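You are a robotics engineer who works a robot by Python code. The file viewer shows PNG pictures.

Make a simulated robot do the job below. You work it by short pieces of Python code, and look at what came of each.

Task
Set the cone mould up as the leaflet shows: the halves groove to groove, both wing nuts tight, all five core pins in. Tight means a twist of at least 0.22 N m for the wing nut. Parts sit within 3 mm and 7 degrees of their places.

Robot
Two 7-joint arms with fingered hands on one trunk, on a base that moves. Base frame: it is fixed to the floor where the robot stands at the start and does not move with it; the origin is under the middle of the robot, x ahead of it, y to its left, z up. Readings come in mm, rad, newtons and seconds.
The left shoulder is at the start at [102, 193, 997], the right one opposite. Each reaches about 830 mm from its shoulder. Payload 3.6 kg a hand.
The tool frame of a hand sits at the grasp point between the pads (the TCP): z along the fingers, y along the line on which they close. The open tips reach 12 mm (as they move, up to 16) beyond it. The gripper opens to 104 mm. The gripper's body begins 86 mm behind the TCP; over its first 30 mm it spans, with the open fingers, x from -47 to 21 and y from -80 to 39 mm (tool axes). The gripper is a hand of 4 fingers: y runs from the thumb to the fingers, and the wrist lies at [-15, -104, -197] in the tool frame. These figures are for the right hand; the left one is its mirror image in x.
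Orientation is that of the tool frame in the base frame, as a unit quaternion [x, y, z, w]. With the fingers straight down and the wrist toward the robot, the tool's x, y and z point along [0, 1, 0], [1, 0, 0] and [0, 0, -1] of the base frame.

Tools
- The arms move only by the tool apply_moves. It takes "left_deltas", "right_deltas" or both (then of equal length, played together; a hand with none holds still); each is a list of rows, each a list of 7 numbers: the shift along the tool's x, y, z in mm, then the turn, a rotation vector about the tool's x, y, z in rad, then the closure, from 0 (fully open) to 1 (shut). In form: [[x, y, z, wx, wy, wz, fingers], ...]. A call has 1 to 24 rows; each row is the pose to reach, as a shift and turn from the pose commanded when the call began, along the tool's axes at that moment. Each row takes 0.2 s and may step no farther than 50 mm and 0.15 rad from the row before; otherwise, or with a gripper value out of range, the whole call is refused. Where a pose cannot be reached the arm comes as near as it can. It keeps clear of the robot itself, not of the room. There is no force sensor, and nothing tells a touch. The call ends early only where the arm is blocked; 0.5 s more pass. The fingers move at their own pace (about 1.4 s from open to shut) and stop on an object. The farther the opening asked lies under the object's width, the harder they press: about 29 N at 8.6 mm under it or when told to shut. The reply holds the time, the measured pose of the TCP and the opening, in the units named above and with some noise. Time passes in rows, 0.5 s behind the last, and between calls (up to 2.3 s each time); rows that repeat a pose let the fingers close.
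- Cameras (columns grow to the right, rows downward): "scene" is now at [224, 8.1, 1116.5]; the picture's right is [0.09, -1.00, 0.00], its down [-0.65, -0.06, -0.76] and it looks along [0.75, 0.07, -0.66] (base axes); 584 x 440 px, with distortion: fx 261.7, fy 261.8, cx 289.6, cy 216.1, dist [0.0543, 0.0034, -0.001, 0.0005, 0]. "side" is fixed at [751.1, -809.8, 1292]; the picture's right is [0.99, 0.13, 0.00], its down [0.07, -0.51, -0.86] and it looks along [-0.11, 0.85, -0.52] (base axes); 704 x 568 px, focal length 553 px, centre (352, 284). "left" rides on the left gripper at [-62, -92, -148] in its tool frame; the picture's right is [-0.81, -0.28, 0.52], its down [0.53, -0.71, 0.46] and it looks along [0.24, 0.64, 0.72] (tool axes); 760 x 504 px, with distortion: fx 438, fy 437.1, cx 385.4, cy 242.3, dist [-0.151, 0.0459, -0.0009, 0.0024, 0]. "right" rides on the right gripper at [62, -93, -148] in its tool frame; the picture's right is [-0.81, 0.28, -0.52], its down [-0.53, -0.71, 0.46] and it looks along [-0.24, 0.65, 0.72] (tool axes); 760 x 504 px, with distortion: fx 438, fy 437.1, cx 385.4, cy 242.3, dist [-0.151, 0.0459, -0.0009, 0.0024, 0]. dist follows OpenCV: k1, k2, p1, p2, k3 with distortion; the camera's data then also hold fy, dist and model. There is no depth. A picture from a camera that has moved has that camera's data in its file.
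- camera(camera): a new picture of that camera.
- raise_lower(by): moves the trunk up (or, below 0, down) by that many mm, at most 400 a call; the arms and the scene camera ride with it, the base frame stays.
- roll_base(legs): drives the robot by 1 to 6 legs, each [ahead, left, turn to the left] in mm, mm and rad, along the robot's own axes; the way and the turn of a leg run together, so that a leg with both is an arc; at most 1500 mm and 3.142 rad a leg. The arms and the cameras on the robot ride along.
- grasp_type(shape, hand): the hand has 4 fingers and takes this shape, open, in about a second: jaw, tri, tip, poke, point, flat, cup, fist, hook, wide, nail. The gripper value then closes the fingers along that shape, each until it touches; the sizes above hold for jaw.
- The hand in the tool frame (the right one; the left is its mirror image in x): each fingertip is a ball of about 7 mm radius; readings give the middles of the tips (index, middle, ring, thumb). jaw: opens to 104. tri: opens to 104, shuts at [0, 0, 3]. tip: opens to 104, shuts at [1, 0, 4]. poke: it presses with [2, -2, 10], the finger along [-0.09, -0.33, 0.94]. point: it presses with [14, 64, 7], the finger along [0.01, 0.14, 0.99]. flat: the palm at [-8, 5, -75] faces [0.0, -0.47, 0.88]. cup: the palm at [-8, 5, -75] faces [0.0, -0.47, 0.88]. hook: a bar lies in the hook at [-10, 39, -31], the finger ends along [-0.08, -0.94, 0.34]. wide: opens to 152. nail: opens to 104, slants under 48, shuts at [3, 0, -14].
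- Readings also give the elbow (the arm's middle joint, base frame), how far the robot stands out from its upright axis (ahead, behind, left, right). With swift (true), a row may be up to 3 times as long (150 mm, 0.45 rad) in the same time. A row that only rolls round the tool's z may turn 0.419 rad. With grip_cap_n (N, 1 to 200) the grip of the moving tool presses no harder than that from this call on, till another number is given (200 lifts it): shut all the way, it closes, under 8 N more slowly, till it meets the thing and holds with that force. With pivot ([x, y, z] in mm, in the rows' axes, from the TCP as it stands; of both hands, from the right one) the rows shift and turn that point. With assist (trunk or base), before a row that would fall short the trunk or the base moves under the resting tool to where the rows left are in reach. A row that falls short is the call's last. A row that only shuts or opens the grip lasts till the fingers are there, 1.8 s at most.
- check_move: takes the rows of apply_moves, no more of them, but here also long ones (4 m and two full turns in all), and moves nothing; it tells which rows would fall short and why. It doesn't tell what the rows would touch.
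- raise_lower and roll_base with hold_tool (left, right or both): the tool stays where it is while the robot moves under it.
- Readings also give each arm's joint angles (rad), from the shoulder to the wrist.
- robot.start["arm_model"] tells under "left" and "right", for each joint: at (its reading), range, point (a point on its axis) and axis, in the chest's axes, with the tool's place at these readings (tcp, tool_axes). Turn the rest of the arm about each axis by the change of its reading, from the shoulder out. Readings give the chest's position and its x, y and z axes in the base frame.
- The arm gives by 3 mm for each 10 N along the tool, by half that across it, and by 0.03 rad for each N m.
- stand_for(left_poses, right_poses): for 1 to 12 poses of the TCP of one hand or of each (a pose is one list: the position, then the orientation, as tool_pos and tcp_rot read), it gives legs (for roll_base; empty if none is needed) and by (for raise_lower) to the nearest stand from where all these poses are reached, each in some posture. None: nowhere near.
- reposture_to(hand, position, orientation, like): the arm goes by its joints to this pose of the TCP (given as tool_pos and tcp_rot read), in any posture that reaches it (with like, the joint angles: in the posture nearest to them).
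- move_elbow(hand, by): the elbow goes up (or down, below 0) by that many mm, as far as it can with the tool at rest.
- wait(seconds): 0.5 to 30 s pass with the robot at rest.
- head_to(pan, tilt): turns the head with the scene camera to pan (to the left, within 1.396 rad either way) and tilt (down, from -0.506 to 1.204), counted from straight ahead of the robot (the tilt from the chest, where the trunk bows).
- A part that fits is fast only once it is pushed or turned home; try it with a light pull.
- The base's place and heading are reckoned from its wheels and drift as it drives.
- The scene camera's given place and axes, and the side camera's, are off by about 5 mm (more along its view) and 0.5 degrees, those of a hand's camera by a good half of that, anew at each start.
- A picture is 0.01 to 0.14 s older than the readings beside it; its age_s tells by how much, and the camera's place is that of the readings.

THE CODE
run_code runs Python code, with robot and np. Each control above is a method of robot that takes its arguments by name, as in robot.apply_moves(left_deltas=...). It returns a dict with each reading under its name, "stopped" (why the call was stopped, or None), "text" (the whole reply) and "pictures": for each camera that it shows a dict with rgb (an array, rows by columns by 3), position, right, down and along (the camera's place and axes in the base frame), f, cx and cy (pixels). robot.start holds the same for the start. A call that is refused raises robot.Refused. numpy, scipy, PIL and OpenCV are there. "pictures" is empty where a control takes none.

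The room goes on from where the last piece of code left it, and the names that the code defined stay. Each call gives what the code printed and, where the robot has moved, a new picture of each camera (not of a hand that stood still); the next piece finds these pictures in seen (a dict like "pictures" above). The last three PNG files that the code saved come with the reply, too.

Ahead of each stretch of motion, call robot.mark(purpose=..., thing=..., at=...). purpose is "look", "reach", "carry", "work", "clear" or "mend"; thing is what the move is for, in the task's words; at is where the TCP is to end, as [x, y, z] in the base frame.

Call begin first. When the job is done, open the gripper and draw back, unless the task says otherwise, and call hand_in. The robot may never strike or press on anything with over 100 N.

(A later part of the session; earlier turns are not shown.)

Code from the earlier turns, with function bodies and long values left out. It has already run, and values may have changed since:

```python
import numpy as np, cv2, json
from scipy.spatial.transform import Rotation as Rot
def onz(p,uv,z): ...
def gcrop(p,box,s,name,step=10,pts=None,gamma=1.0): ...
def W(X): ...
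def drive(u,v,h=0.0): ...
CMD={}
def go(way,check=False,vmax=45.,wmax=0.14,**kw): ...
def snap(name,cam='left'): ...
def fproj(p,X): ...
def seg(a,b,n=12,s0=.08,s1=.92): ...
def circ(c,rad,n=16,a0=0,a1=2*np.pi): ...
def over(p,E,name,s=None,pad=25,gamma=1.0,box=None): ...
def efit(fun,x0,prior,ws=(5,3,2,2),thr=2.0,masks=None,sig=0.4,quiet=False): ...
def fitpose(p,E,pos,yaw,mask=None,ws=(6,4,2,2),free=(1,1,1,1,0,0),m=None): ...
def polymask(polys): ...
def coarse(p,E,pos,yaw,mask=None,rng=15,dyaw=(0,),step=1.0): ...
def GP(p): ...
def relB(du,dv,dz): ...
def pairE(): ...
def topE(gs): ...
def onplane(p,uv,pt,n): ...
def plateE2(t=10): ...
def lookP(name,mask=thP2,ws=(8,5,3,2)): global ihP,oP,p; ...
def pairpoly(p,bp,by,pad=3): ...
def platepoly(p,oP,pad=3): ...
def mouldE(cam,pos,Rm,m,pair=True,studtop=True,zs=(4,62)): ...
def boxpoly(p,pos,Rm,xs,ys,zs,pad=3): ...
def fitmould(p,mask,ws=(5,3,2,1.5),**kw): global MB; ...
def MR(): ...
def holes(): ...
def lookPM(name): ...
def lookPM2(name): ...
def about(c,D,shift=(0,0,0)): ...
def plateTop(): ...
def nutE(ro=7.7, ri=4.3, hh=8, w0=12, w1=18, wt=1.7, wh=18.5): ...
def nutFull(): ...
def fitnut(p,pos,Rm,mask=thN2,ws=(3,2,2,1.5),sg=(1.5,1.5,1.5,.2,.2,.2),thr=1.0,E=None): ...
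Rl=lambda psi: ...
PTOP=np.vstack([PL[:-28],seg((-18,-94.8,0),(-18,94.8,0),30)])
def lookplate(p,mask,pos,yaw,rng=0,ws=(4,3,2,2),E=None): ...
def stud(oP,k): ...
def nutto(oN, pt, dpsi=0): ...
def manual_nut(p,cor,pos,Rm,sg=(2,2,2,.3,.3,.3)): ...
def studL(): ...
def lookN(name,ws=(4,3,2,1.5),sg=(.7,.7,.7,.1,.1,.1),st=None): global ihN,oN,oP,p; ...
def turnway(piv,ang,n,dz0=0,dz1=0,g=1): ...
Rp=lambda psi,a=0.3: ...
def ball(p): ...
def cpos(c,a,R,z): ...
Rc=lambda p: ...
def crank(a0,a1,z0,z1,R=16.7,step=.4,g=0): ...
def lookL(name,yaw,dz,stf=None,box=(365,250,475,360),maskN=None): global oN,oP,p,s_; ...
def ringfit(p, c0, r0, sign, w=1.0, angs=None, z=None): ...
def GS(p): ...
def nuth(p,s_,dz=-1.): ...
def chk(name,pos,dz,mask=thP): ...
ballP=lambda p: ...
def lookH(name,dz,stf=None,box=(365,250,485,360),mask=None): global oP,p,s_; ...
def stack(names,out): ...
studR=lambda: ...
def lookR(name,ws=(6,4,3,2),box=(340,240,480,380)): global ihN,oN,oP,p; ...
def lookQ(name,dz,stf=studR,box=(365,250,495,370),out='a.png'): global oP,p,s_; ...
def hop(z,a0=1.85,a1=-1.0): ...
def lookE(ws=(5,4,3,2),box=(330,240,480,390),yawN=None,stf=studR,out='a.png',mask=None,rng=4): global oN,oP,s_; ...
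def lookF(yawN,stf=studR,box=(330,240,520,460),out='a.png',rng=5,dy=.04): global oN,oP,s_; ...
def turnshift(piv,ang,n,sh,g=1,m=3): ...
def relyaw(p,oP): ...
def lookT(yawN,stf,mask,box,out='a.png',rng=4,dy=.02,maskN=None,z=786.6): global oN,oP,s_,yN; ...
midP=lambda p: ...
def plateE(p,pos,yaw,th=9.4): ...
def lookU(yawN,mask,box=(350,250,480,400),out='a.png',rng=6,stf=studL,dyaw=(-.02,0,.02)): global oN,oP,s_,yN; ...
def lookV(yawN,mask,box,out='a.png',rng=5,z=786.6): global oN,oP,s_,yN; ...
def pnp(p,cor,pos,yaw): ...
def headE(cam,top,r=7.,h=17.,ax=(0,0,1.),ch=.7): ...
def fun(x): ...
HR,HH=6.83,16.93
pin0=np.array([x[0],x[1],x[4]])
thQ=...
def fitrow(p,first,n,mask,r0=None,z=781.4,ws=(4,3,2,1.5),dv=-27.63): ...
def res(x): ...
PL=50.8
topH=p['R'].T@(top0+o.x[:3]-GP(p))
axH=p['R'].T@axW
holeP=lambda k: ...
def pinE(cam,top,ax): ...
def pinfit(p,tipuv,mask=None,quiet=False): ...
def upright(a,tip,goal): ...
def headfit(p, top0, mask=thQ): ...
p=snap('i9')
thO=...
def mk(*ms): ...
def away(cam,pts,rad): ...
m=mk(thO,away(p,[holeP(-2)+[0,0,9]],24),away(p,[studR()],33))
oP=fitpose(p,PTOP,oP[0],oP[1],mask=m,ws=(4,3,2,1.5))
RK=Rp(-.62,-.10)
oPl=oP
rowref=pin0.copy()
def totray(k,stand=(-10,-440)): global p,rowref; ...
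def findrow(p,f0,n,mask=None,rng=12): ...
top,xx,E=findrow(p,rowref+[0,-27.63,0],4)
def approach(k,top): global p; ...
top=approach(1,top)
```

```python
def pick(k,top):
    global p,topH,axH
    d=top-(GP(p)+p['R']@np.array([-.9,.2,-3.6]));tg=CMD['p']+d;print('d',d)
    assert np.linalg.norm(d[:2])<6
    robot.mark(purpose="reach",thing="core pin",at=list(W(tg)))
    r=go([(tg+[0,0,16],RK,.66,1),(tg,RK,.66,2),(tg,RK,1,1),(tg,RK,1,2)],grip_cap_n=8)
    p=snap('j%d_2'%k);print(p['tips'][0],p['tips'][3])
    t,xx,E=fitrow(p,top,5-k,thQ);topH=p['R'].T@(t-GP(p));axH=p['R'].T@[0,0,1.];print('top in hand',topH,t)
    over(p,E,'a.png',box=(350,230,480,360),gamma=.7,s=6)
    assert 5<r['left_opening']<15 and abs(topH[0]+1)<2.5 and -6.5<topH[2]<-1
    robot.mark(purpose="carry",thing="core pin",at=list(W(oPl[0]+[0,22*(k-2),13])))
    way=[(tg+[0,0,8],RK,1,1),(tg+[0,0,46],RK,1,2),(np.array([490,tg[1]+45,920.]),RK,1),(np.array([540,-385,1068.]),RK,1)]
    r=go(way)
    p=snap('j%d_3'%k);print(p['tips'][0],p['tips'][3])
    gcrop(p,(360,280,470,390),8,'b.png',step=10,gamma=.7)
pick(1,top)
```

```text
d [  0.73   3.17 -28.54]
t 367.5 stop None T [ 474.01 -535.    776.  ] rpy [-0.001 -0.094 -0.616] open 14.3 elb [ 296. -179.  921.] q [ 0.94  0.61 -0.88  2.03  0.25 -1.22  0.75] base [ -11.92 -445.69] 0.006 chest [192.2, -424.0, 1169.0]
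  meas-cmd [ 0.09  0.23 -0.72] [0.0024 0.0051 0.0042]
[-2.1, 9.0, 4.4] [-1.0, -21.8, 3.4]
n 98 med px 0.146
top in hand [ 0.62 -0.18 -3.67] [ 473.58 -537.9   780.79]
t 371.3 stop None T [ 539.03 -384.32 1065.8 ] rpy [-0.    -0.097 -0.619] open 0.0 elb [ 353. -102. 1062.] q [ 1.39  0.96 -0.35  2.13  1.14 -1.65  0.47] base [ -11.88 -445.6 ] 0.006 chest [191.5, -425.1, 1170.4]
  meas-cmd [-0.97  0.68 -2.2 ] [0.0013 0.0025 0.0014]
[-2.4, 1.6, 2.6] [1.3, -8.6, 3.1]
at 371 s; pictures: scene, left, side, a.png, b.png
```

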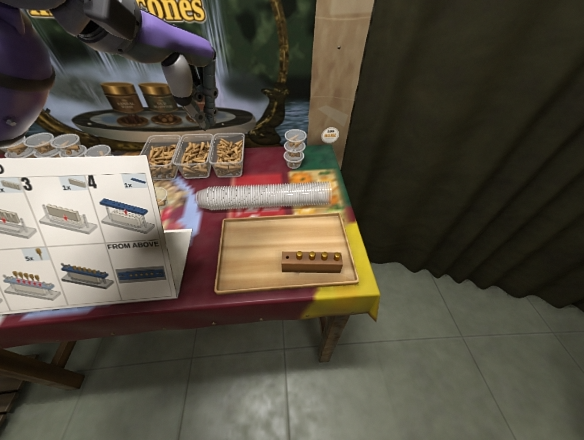

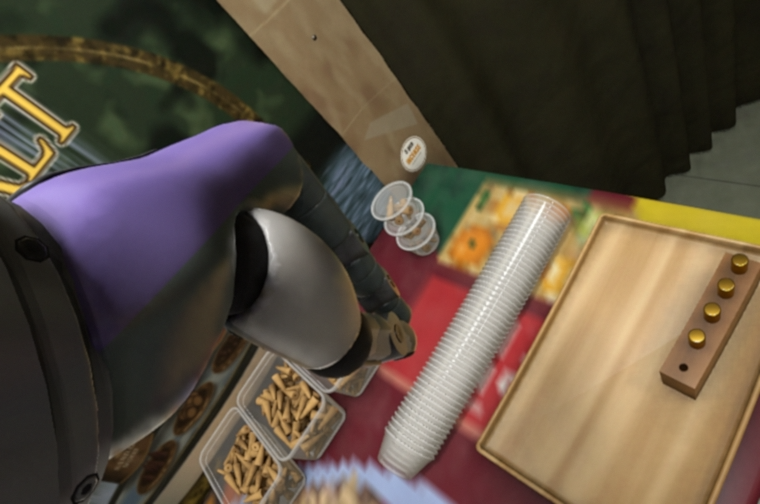

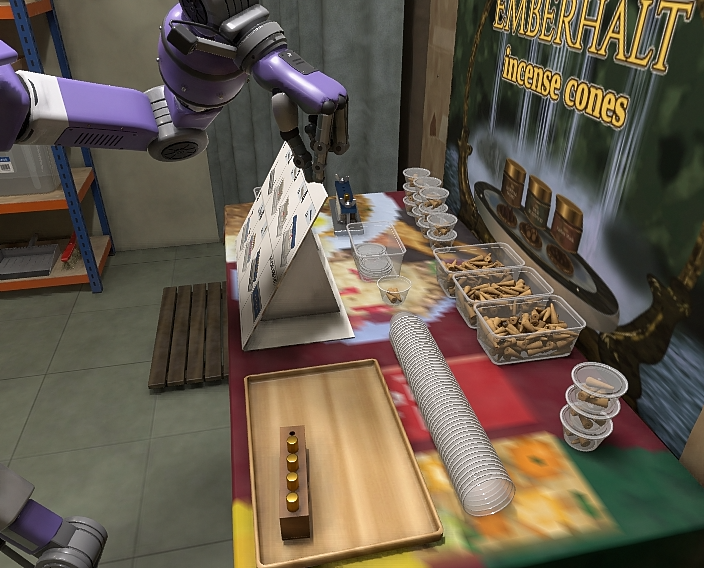

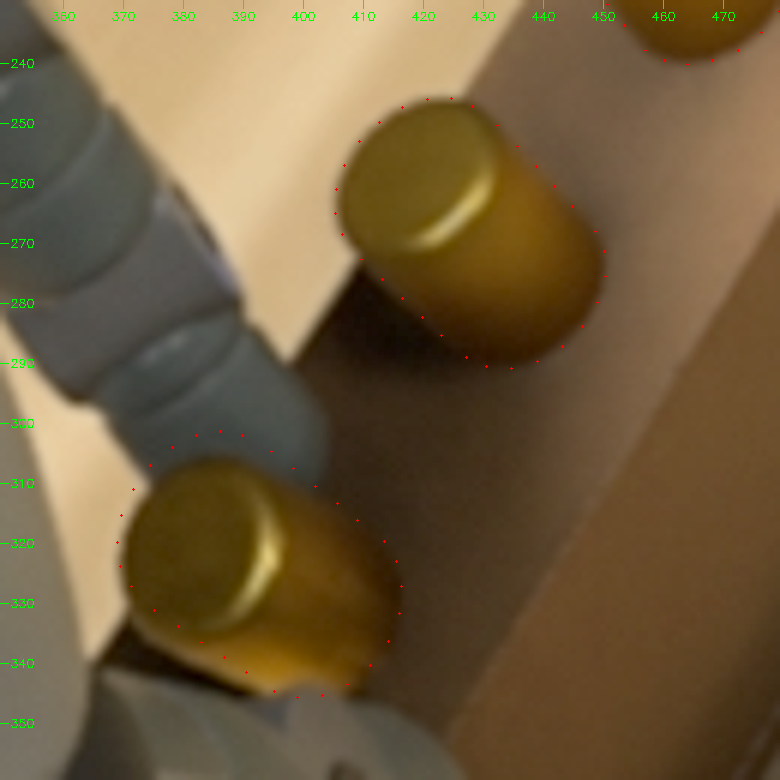

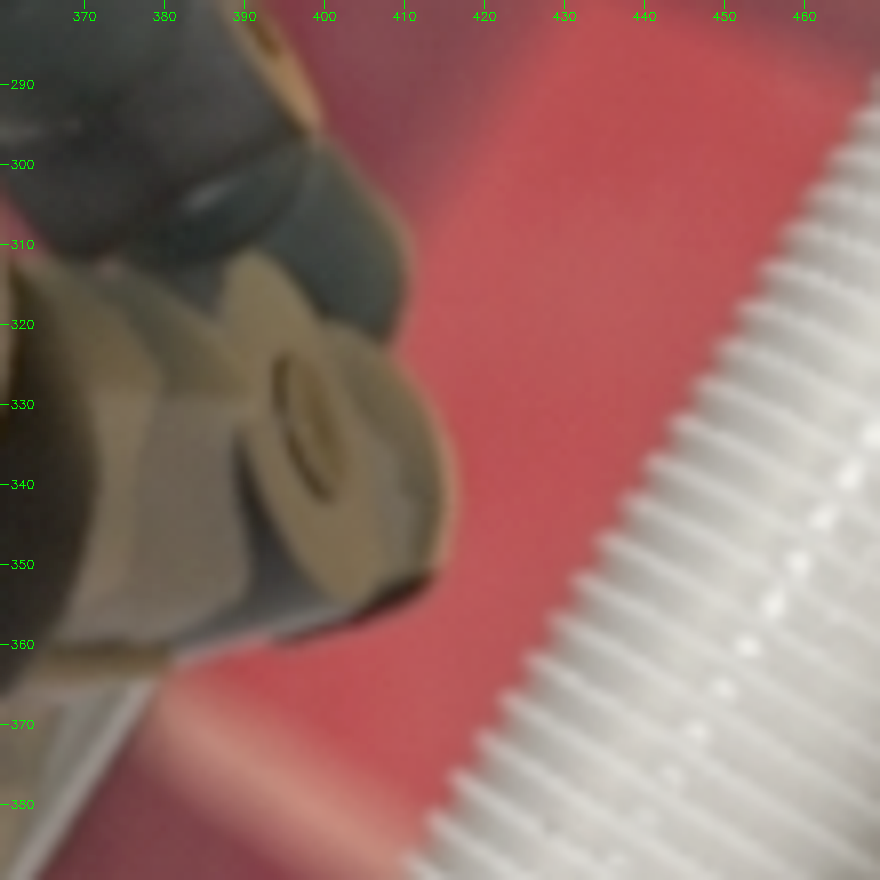

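```python
gcrop(p,(640,235,760,410),5.5,'a.png',step=10,gamma=.8)
P4=np.array([onz(p,uv,781.4) for uv in ((696.3,335.6),(711.3,309.3),(725.6,284.5),(739,260.5))]);print(P4,np.arctan2(*(P4[0]-P4[3])[[0,1]]))
def fitrow(p,first,n,mask,z=781.4,ws=(4,3,2,1.5),sl=None,free0=.5):
    sl=rowsl if sl is None else sl
    x0=np.array([first[0],first[1],sl,z,0,0.])
    def fun(x):
        dv=-np.sqrt(27.63**2-x[2]**2)
        return [(p,np.vstack([headE(p,np.r_[x[0]+x[2]*i+(x[4] if i==0 else 0),x[1]+dv*i+(x[5] if i==0 else 0),x[3]],HR,HH) for i in range(n)]))]
    x,sd=efit(fun,x0,lambda x:(x-x0)/np.array([5,5,.6,.7,free0,free0]),ws=ws,masks=[mask] if mask else None,thr=1.5)
    return np.r_[x[0]+x[4],x[1]+x[5],x[3]],x,fun(x)[0][1]
rowsl=(P4[3,0]-P4[0,0])/3
top,xx,E=fitrow(p,P4[0],4,None,ws=(3,2,1.5));print(top,xx);over(p,E,'b.png',pad=25,s=5)
```

```text
[[ 475.91 -528.88  781.4 ]
 [ 472.65 -556.96  781.4 ]
 [ 469.15 -584.23  781.4 ]
 [ 465.83 -611.28  781.4 ]] 0.12177750986841314
n 104 med px 0.192
[ 476.38 -529.52  781.9 ] [ 476.32 -530.37   -3.44  781.9     0.06    0.85]
at 371 s; pictures: a.png, b.png
```

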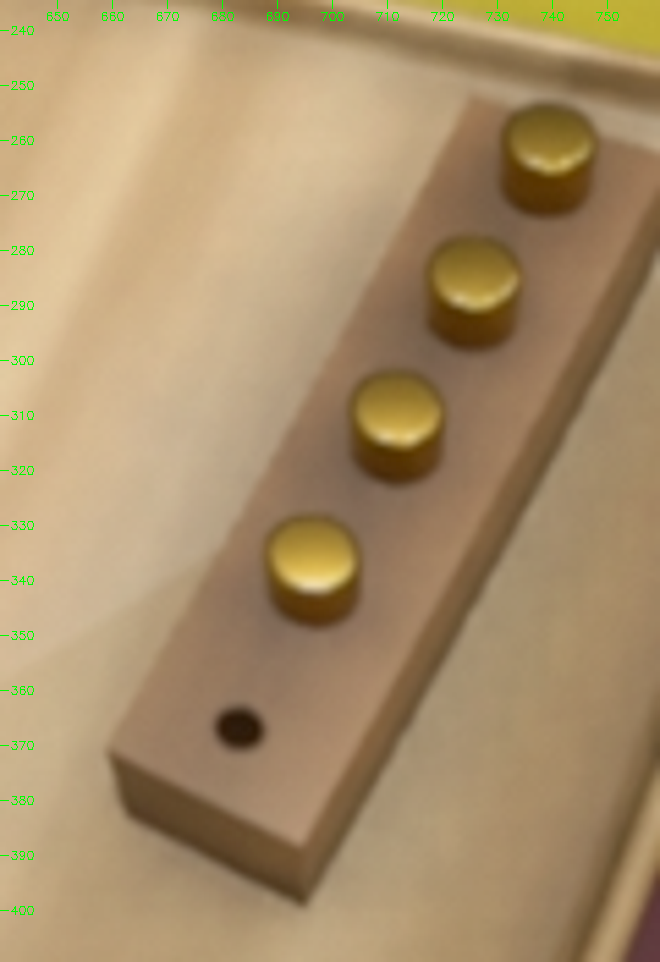

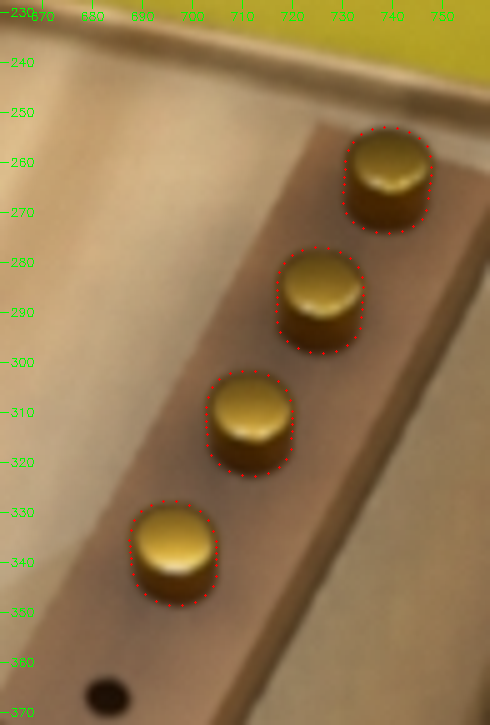

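```python
rowsl=xx[2];rowref=top-np.array([rowsl,-27.4,0])
RG=Rp(-.62,.03)
def findrow(p,f0,n,mask=None,rng=12):
    E=np.vstack([headE(p,f0+[rowsl*i,-27.42*i,0],HR,HH) for i in range(n)]);E[:,:3]-=f0
    pos,yaw=coarse(p,E,f0,0.,mask or (lambda uv:np.ones(len(uv),bool)),rng=rng,dyaw=(0,))
    return fitrow(p,pos,n,mask,ws=(3,2,1.5))
def approach(k,top,purpose="reach"):
    global p
    tg=top+[0,2,26]
    way=[(np.array([490,top[1]+40,900.]),RG,.66),(tg+[0,0,25],RG,.66),(tg,RG,.66,1)]
    robot.mark(purpose=purpose,thing="core pin",at=list(W(top+[0,0,-3])))
    r=go(way)
    p=snap('j%d_1'%k)
    top,xx,E=findrow(p,top,5-k,thO,rng=4);print('pin',top,xx,p['tips'][0],p['tips'][3])
    over(p,E,'c.png',pad=25,s=4)
    return top
top=approach(1,top,"mend")
```

```text
t 373.5 stop None T [ 475.75 -528.2   806.7 ] rpy [ 0.003  0.03  -0.619] open 32.8 elb [ 323. -190.  942.] q [ 1.06  0.6  -0.86  2.03  0.44 -1.4   0.7 ] base [ -11.88 -445.6 ] 0.006 chest [191.5, -425.0, 1170.3]
  meas-cmd [-0.64 -0.68 -1.2 ] [ 0.0025 -0.0013  0.0014]
coarse (np.float64(1264.3649014558373), np.float64(0.0), np.float64(0.0), 0)
n 110 med px 0.265
pin [ 475.69 -528.56  782.7 ] [ 475.78 -529.37   -3.37  782.7    -0.09    0.82] [0.0, 25.2, 3.1] [0.3, -26.1, 3.6]
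at 374 s; pictures: scene, left, side, c.png
```

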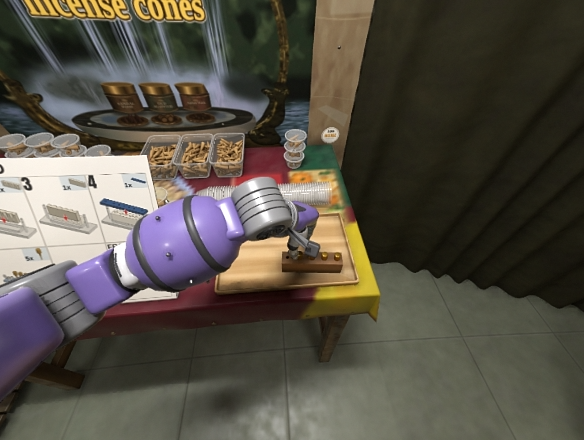

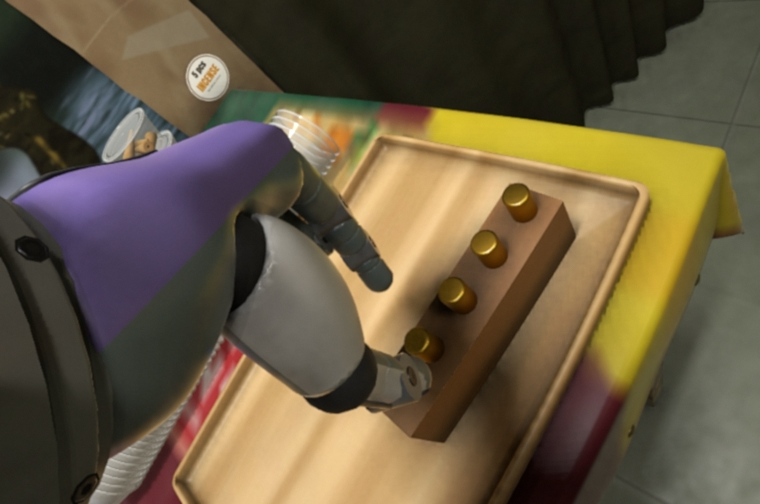

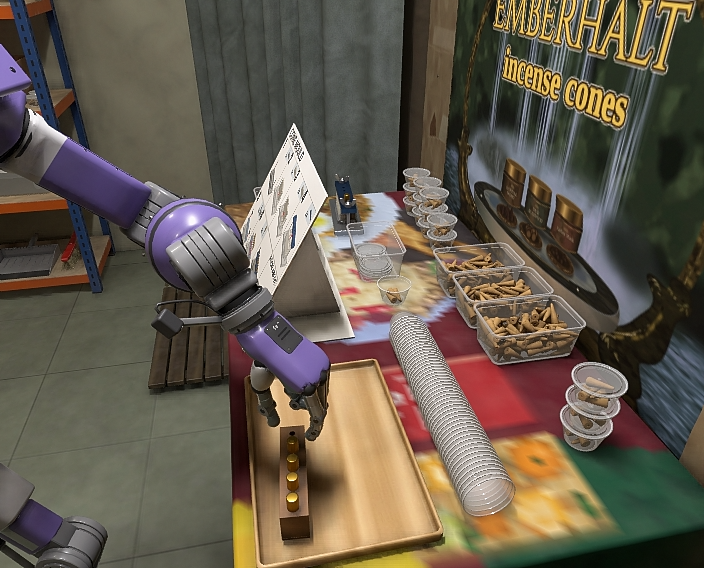

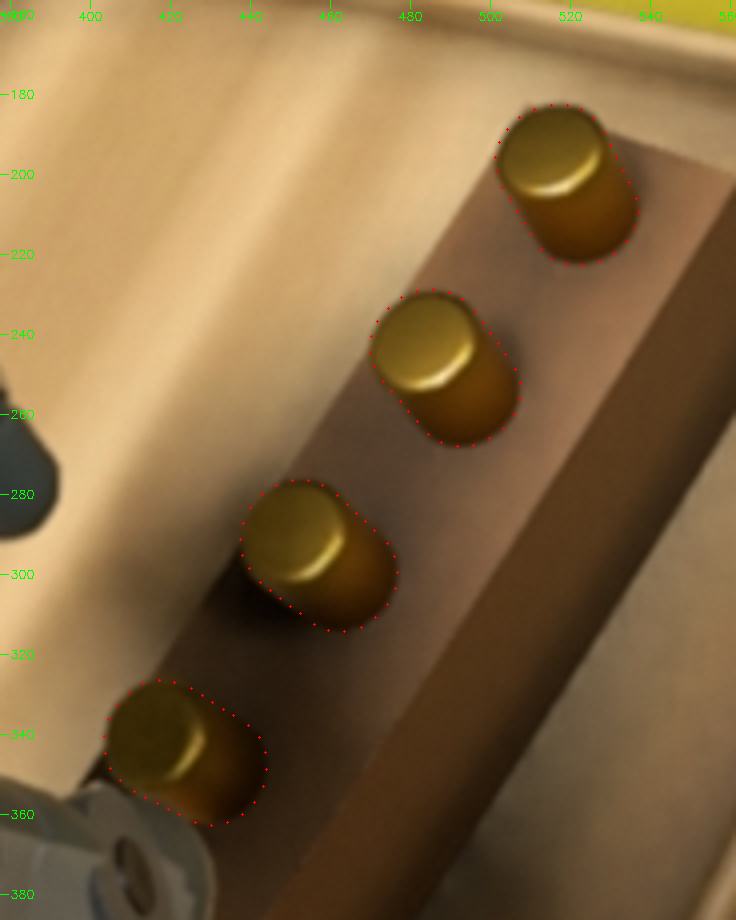

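```python
def pick(k,top):
    global p,topH,axH
    d=top-(GP(p)+p['R']@np.array([-1.,0.,-2.6]));tg=CMD['p']+d;print('d',d,tg)
    assert np.linalg.norm(d[:2])<6
    tg[2]=(tg[2]+778.)/2
    robot.mark(purpose="reach",thing="core pin",at=list(W(tg)))
    r=go([(tg+[0,0,16],RG,.68,1),(tg,RG,.68,2),(tg,RG,1,1),(tg,RG,1,2)],grip_cap_n=8)
    p=snap('j%d_2'%k);print(p['tips'][0],p['tips'][3])
    t,xx,E=fitrow(p,top,5-k,thQ,free0=1.5);topH=p['R'].T@(t-GP(p));axH=np.array([0,.09,-1.]);axH/=np.linalg.norm(axH);print('top in hand',topH,t)
    over(p,E,'a.png',box=(350,230,480,360),gamma=.7,s=6)
    assert 5<r['left_opening']<13.5 and p['tips'][3][1]>-15.5 and p['tips'][0][1]<15.5 and abs(topH[0]+1)<2.2 and -6<topH[2]<-.5
    robot.mark(purpose="carry",thing="core pin",at=list(W(oPl[0]+[0,22*(k-2),13])))
    r=go([(tg+[0,0,8],RG,1,1),(tg+[0,0,50],RG,1,3)])
    p=snap('j%d_3'%k);print(p['tips'][0],p['tips'][3])
    gcrop(p,(360,280,470,390),8,'b.png',step=10,gamma=.7)
pick(1,top)
```

```text
d [ -1.28   2.96 -28.85] [ 475.1  -524.56  779.05]
t 376.4 stop None T [ 474.54 -524.07  778.1 ] rpy [ 0.002  0.029 -0.62 ] open 6.1 elb [ 309. -184.  934.] q [ 1.01  0.6  -0.88  1.99  0.39 -1.32  0.69] base [ -11.88 -445.6 ] 0.006 chest [191.6, -425.1, 1170.3]
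  meas-cmd [-0.56  0.49 -0.43] [ 0.0006 -0.0019  0.0002]
[-1.2, 9.3, 4.9] [0.7, -13.7, 3.9]
n 108 med px 0.261
top in hand [-2.03 -2.3  -2.55] [ 473.34 -528.66  782.13]
t 377.7 stop None T [ 474.49 -525.74  828.6 ] rpy [ 0.002  0.029 -0.62 ] open 6.1 elb [ 329. -186.  947.] q [ 1.09  0.62 -0.85  2.09  0.48 -1.46  0.71] base [ -11.92 -445.69] 0.006 chest [190.3, -426.3, 1168.1]
  meas-cmd [-0.61 -1.19  0.07] [ 0.0006 -0.0019  0.0002]
[-1.2, 9.3, 4.9] [0.7, -13.7, 3.9]
at 378 s; pictures: scene, left, side, a.png, b.png
```

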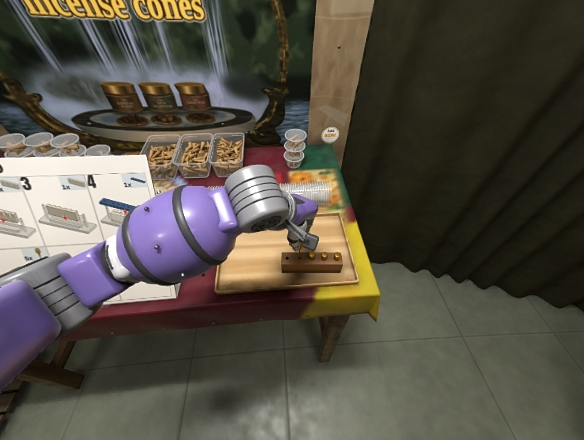

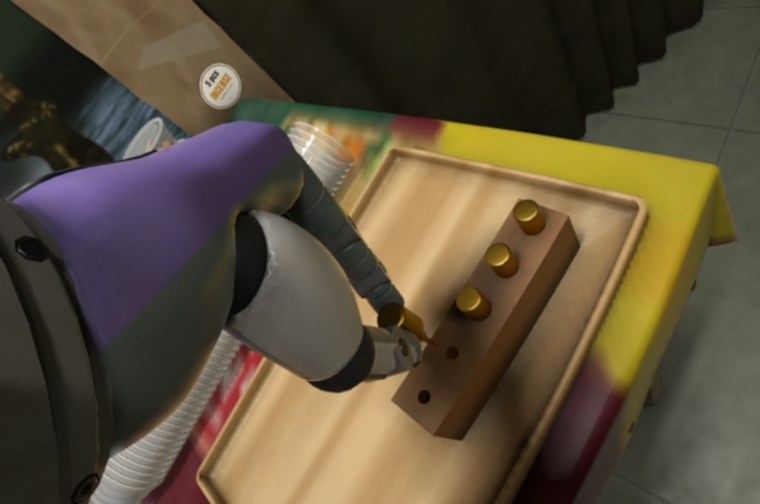

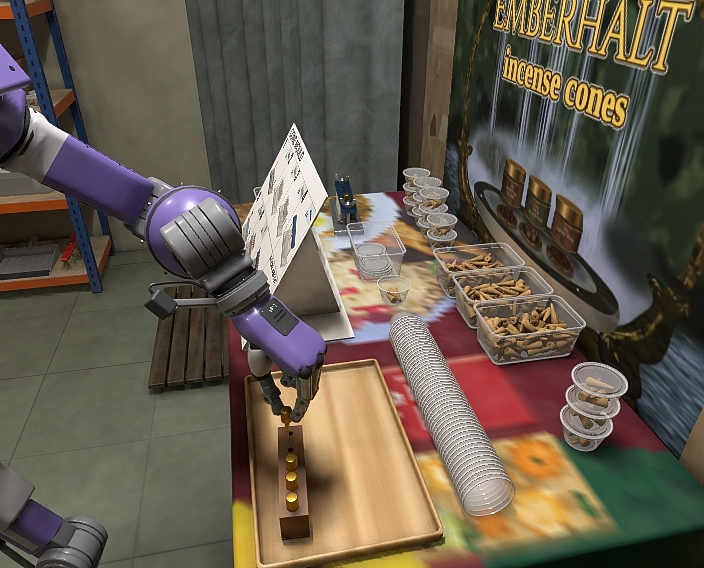

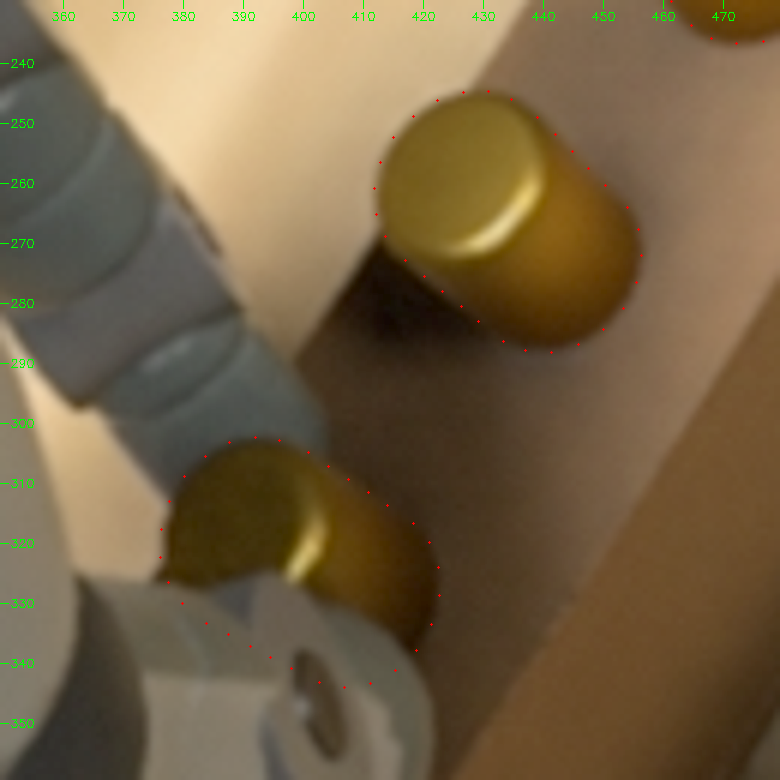

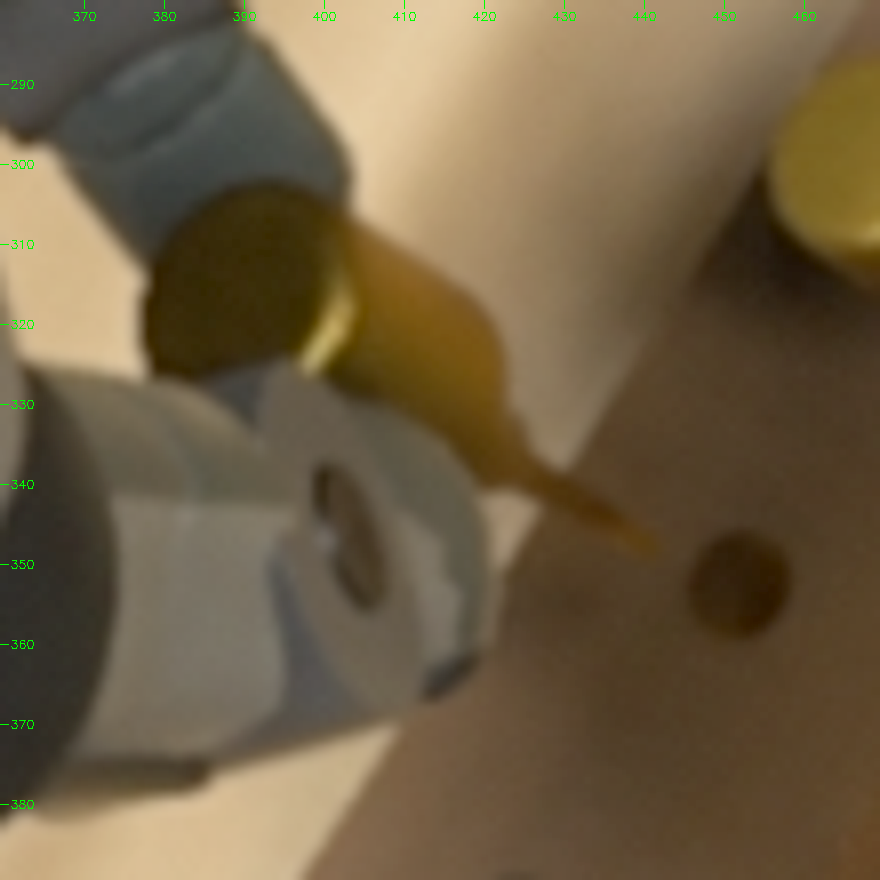

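```python
thQ2=polymask([[(0,0),(300,100),(360,250),(365,320),(378,326),(390,321),(402,324),(417,332),(425,345),(425,365),(410,380),(330,400),(100,504),(0,504)]])
def tomould(k,tipuv):
    global p,topH,axH,oP
    t,a,tip,E=pinfit(p,tipuv,thQ2);topH=p['R'].T@(t-GP(p));axH=p['R'].T@a;print('axis in hand',axH.round(3).tolist())
    over(p,E,'b.png',box=(360,280,470,390),gamma=.7,s=6)
    D=Rot.from_rotvec(np.cross(CMD['R']@axH,[0,0,1.])).as_matrix();Rl=D@CMD['R']
    robot.mark(purpose="carry",thing="core pin",at=list(W(oPl[0]+[0,22*(k-2),13])))
    go([(np.array([490,CMD['p'][1]+45,920.]),Rl,1),(np.array([540,-385,1068.]),Rl,1)])
    drive(130,150)
    p=snap('j%d_4'%k);print(p['tips'][0],p['tips'][3])
    m=mk(lambda uv:(uv[:,1]<500)&(uv[:,0]>450))
    pos,yaw=coarse(p,PTOP,np.r_[oPl[0][:2],786.6],oPl[1],m,rng=12,dyaw=(-.02,0,.02))
    oP=fitpose(p,PTOP,pos,yaw,mask=m,ws=(3,2,2),free=(1,1,0,1,0,0))
    over(p,oP[3][0][1],'a.png',pad=30,s=3)
    gcrop(p,(360,280,470,390),8,'c.png',step=10,gamma=.7)
tomould(1,(441.8,348))
```

```text
n 18 med px 0.099
 top in hand [-2.05 -1.76 -1.99] axis [0.014, -0.001, 1.0] tip in hand [-2.5  -0.89 48.8 ]
axis in hand [0.009, -0.017, -1.0]
t 379.7 stop None T [ 540.99 -384.15 1069.5 ] rpy [ 0.004  0.019 -0.62 ] open 6.2 elb [ 371. -122. 1077.] q [ 1.53  0.92 -0.45  2.03  1.18 -1.76  0.46] base [ -11.88 -445.6 ] 0.006 chest [190.4, -426.3, 1167.6]
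  meas-cmd [0.99 0.85 1.5 ] [-0.0022  0.0043  0.0001]
t 385.8 stop None T [ 684.73  214.85 1069.3 ] rpy [ 0.004  0.019 -0.62 ] open 5.8 elb [ 513.  481. 1075.] q [ 1.53  0.92 -0.45  2.03  1.18 -1.76  0.46] base [131.07 156.01] 0.003 chest [128.7, 188.7, 1167.8]
[-0.9, 9.3, 5.2] [0.2, -12.9, 3.5]
coarse (np.float64(1632.9221738346032), np.float64(-1.0), np.float64(-1.0), 0)
n 94 med px 0.226
 pos [697.86 239.38 786.6 ] yaw -0.1096 tilt -0.0000 0.0000 sd [0.057 0.078 0.001 0.001 0.    0.   ]
at 386 s; pictures: scene, right, left, side, b.png, a.png, c.png
```

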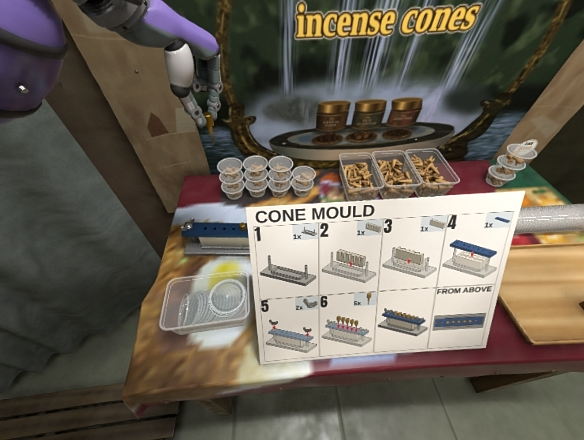

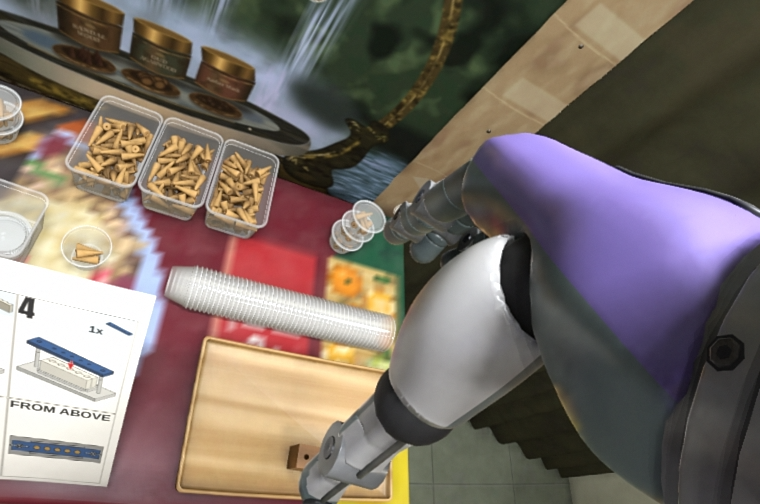

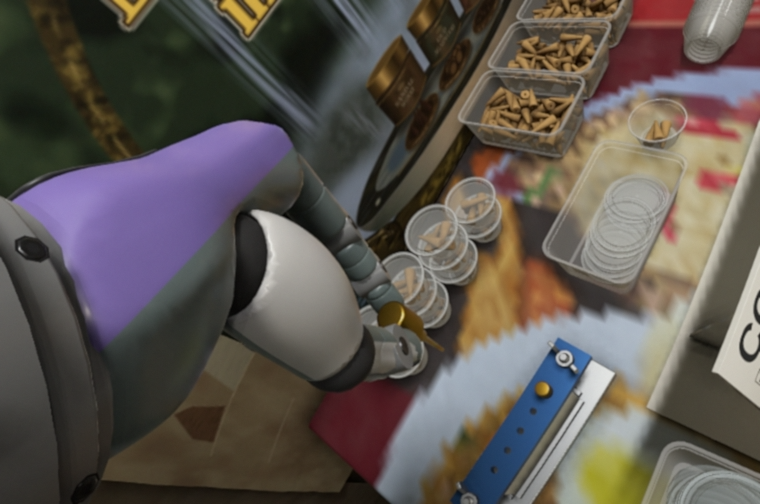

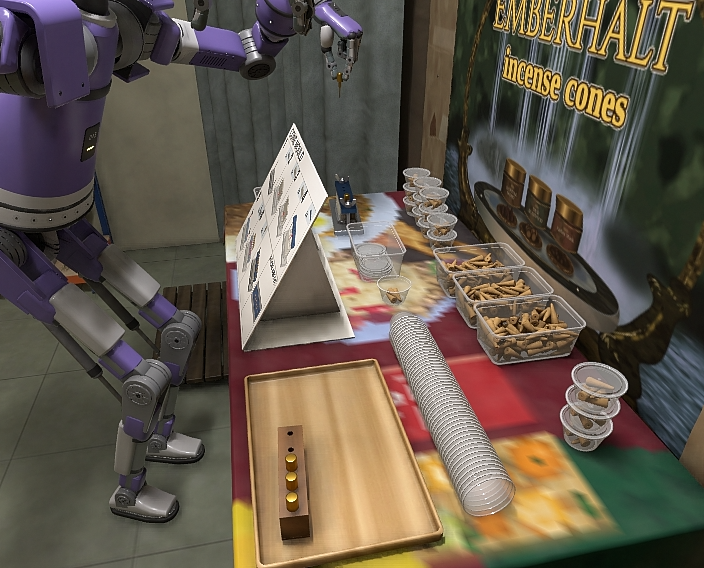

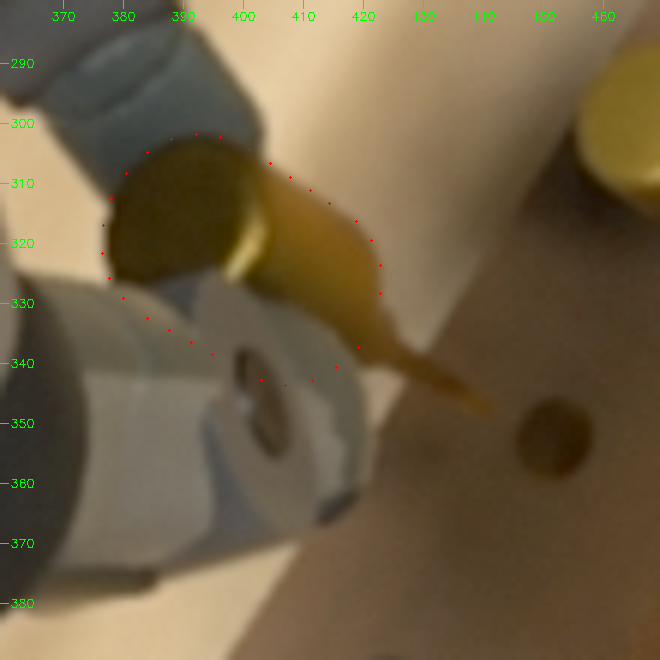

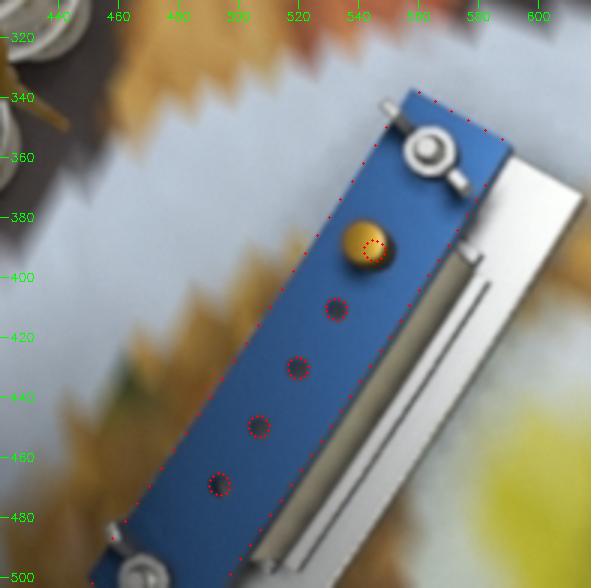

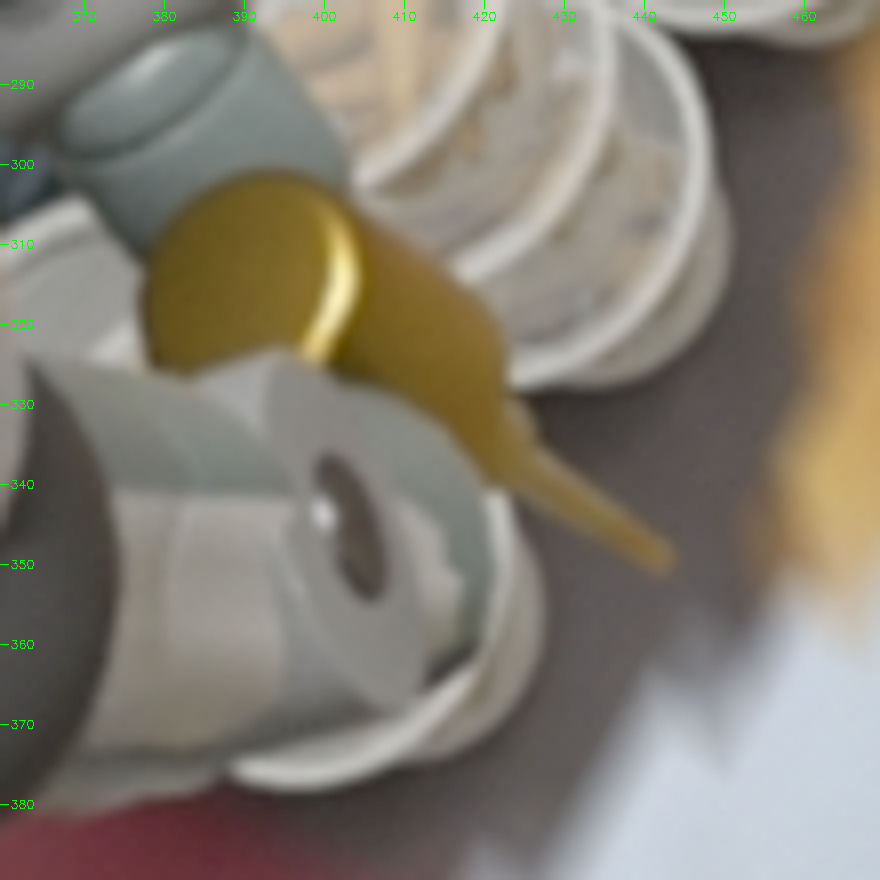

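```python
def hover(k,tipuv):
    global p,topH,axH
    t,a,tip,E=pinfit(p,tipuv,thQ2);topH=p['R'].T@(t-GP(p));axH=p['R'].T@a
    tg,Rg=upright(a,tip,holeP(k-2)+[1.0,0,7.5]);print(tg)
    robot.mark(purpose="carry",thing="core pin",at=list(W(tg+[0,0,-42])))
    r=go([(tg+[0,3,110],Rg,1),(tg+[0,0,25],Rg,1),(tg,Rg,1,1)])
    p=snap('j%d_5'%k);print(p['tips'][0],p['tips'][3])
    gcrop(p,(370,280,480,390),8,'b.png',step=10,gamma=.7)
    s=snap('j%d_5s'%k,'side');gcrop(s,(325,165,365,215),14,'c.png',step=10,gamma=.7)
hover(1,(442.8,349.9))
```

```text
n 18 med px 0.15
 top in hand [-2.27 -0.69 -2.37] axis [0.03, -0.022, 0.999] tip in hand [-2.48 -1.58 48.42]
[698.07 221.69 840.51]
t 387.4 stop None T [698.19 220.64 840.7 ] rpy [ 0.007 -0.018 -0.62 ] open 5.8 elb [435. 515. 993.] q [ 0.9   0.96 -0.5   1.99  0.81 -1.15  0.38] base [131.07 156.01] 0.003 chest [128.7, 188.5, 1167.8]
  meas-cmd [ 0.12 -1.06  0.19] [ 0.0021 -0.0016 -0.0001]
[-0.9, 9.3, 5.2] [0.2, -12.9, 3.5]
at 387 s; pictures: scene, left, side, b.png, c.png
```

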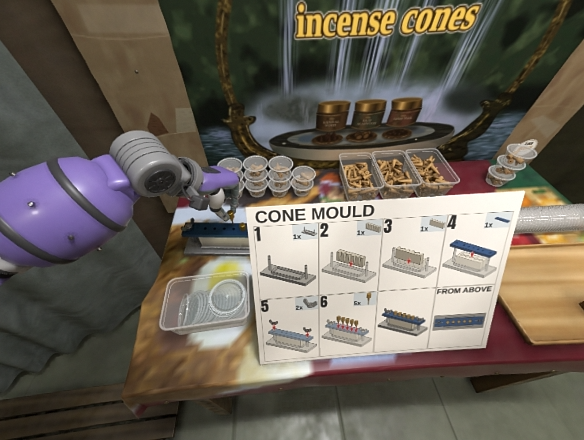

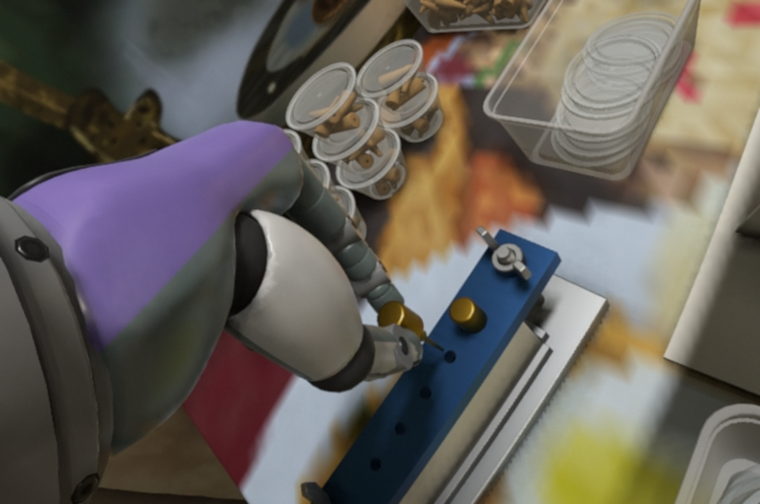

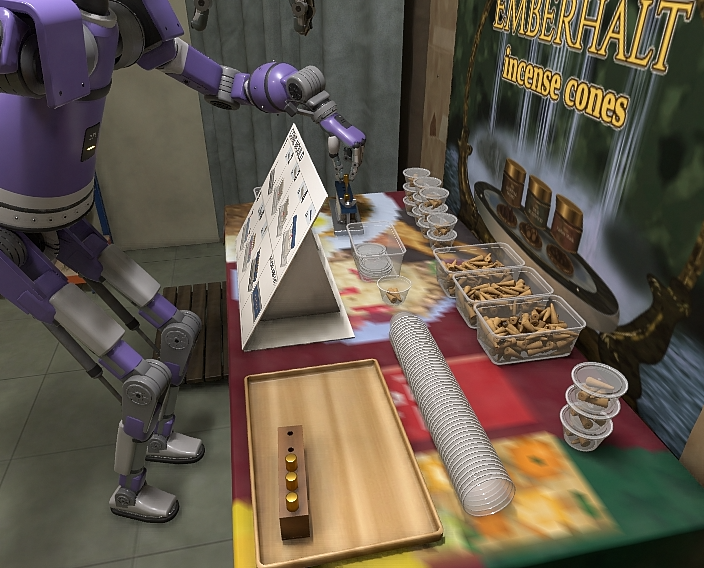

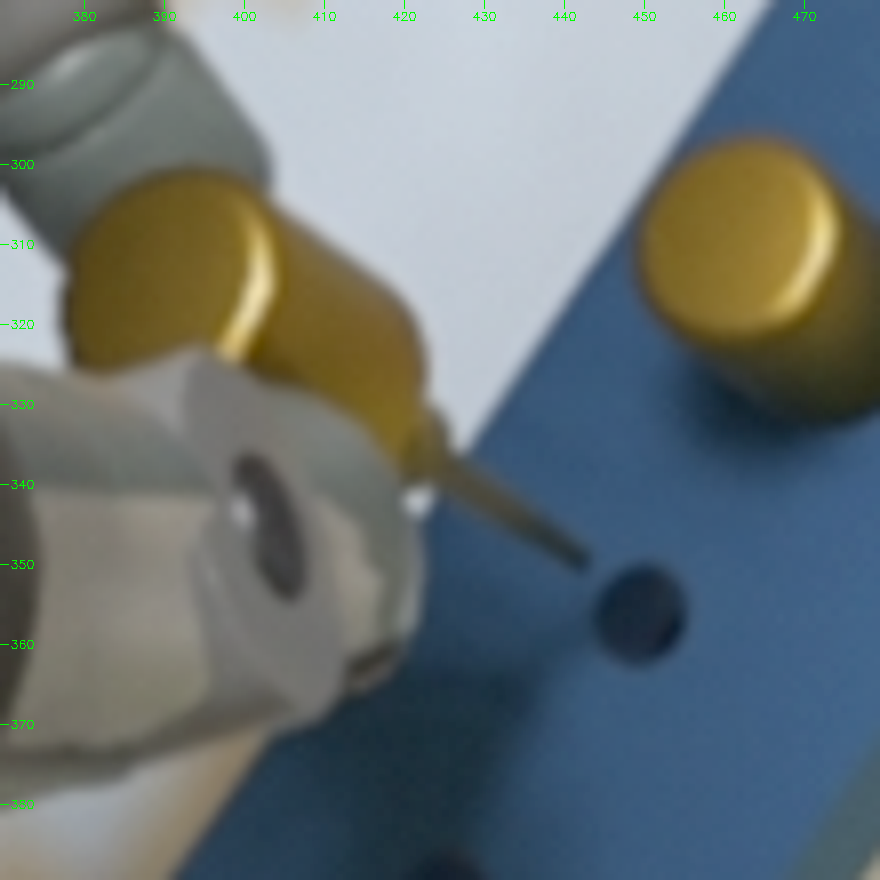

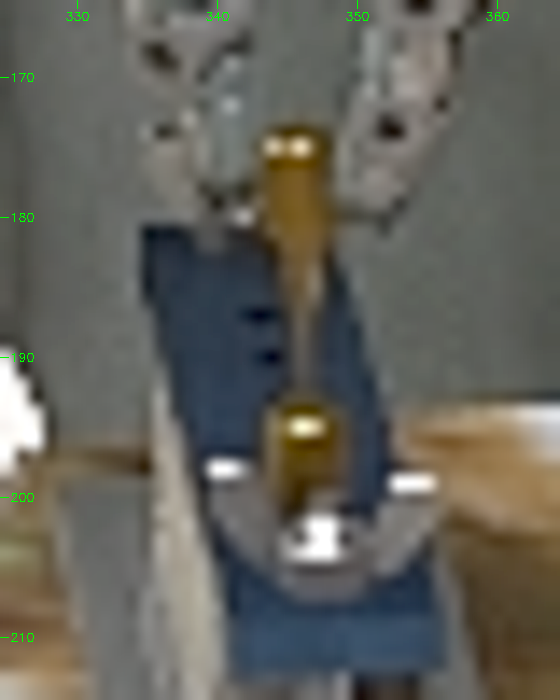

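```python
thHand=polymask([[(0,0),(300,100),(405,290),(424,318),(425,365),(408,378),(330,400),(100,504),(0,504)]])
def platenow(k,ws=(4,3,2,1.5),rng=3):
    global oP
    occ=[holeP(j-2)+[0,0,z] for j in range(k) for z in (3,14)]
    m=mk(thHand,away(p,occ,17) if occ else thHand,away(p,[studR()-[0,0,4],studL()-[0,0,4]],33),lambda uv:(uv[:,1]<500))
    pos,yaw=coarse(p,PTOP,np.r_[oP[0][:2],786.6],oP[1],m,rng=rng,dyaw=(0,))
    oP=fitpose(p,PTOP,pos,yaw,mask=m,ws=ws)
def enter(k,tipuv):
    global p,topH,axH
    platenow(k)
    t,a,tip,E=pinfit(p,tipuv,thQ2);topH=p['R'].T@(t-GP(p));axH=p['R'].T@a
    h=holeP(k-2);print('tip-hole',tip-h,'top-hole',t-h)
    over(p,np.vstack([E,oP[3][0][1]]),'a.png',box=(370,230,520,480),gamma=.7,s=4)
    assert np.linalg.norm((tip-h)[:2])<6 and (tip-h)[2]>3
    pa_,Ra_=upright(a,tip,h+[0,0,5]);print(pa_-CMD['p'])
    robot.mark(purpose="carry",thing="core pin",at=list(W(pa_+[0,0,-39])))
    r=go([(pa_,Ra_,1,2),(pa_+[0,0,-21],Ra_,1,3)])
    p=snap('j%d_6'%k);print(p['tips'][0],p['tips'][3])
    platenow(k);h=holeP(k-2)
    t=GP(p)+p['R']@topH;a=p['R']@axH;sh=t-a*26;print('top-hole',t-h,'shoulder-hole',sh-h,'at rim',(t-a*(t-h)[2]/a[2]-h))
    over(p,np.vstack([circ(h,3.27,20),headE(p,t,HR,HH,a),circ(sh,3,12),seg(sh,t-a*PL,8)]),'b.png',box=(370,280,480,390),gamma=.7,s=8)
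    return sh-h,t-h
e_sh,e_top=enter(1,(442.6,350.1))
```

```text
coarse (np.float64(783.9316445216923), np.float64(-1.0), np.float64(-1.0), 0)
n 90 med px 0.156
 pos [697.13 238.68 786.89] yaw -0.1073 tilt -0.0000 0.0000 sd [0.124 0.051 0.219 0.001 0.    0.   ]
n 18 med px 0.12
 top in hand [-2.46 -0.76 -1.96] axis [0.004, -0.008, 1.0] tip in hand [-2.58 -2.05 48.82]
tip-hole [ 1.71 -0.9   6.25] top-hole [ 1.91 -1.31 57.05]
[-1.89  1.28 -1.3 ]
t 388.7 stop None T [697.48 224.06 818.5 ] rpy [ 0.003 -0.03  -0.62 ] open 5.8 elb [428. 519. 990.] q [ 0.85  0.96 -0.5   1.97  0.78 -1.07  0.37] base [131.07 156.01] 0.003 chest [128.7, 188.5, 1167.8]
  meas-cmd [1.3  1.09 0.28] [-0.     -0.0052 -0.0001]
[-0.9, 9.3, 5.2] [0.2, -12.9, 3.5]
coarse (np.float64(756.9846461932774), np.float64(0.0), np.float64(0.0), 0)
n 80 med px 0.157
 pos [697.15 238.71 786.37] yaw -0.1047 tilt -0.0000 0.0000 sd [0.12  0.05  0.188 0.001 0.    0.   ]
top-hole [ 1.16  0.78 35.41] shoulder-hole [1.26 0.72 9.41] at rim [1.29 0.7  0.  ]
at 389 s; pictures: scene, left, side, a.png, b.png
```

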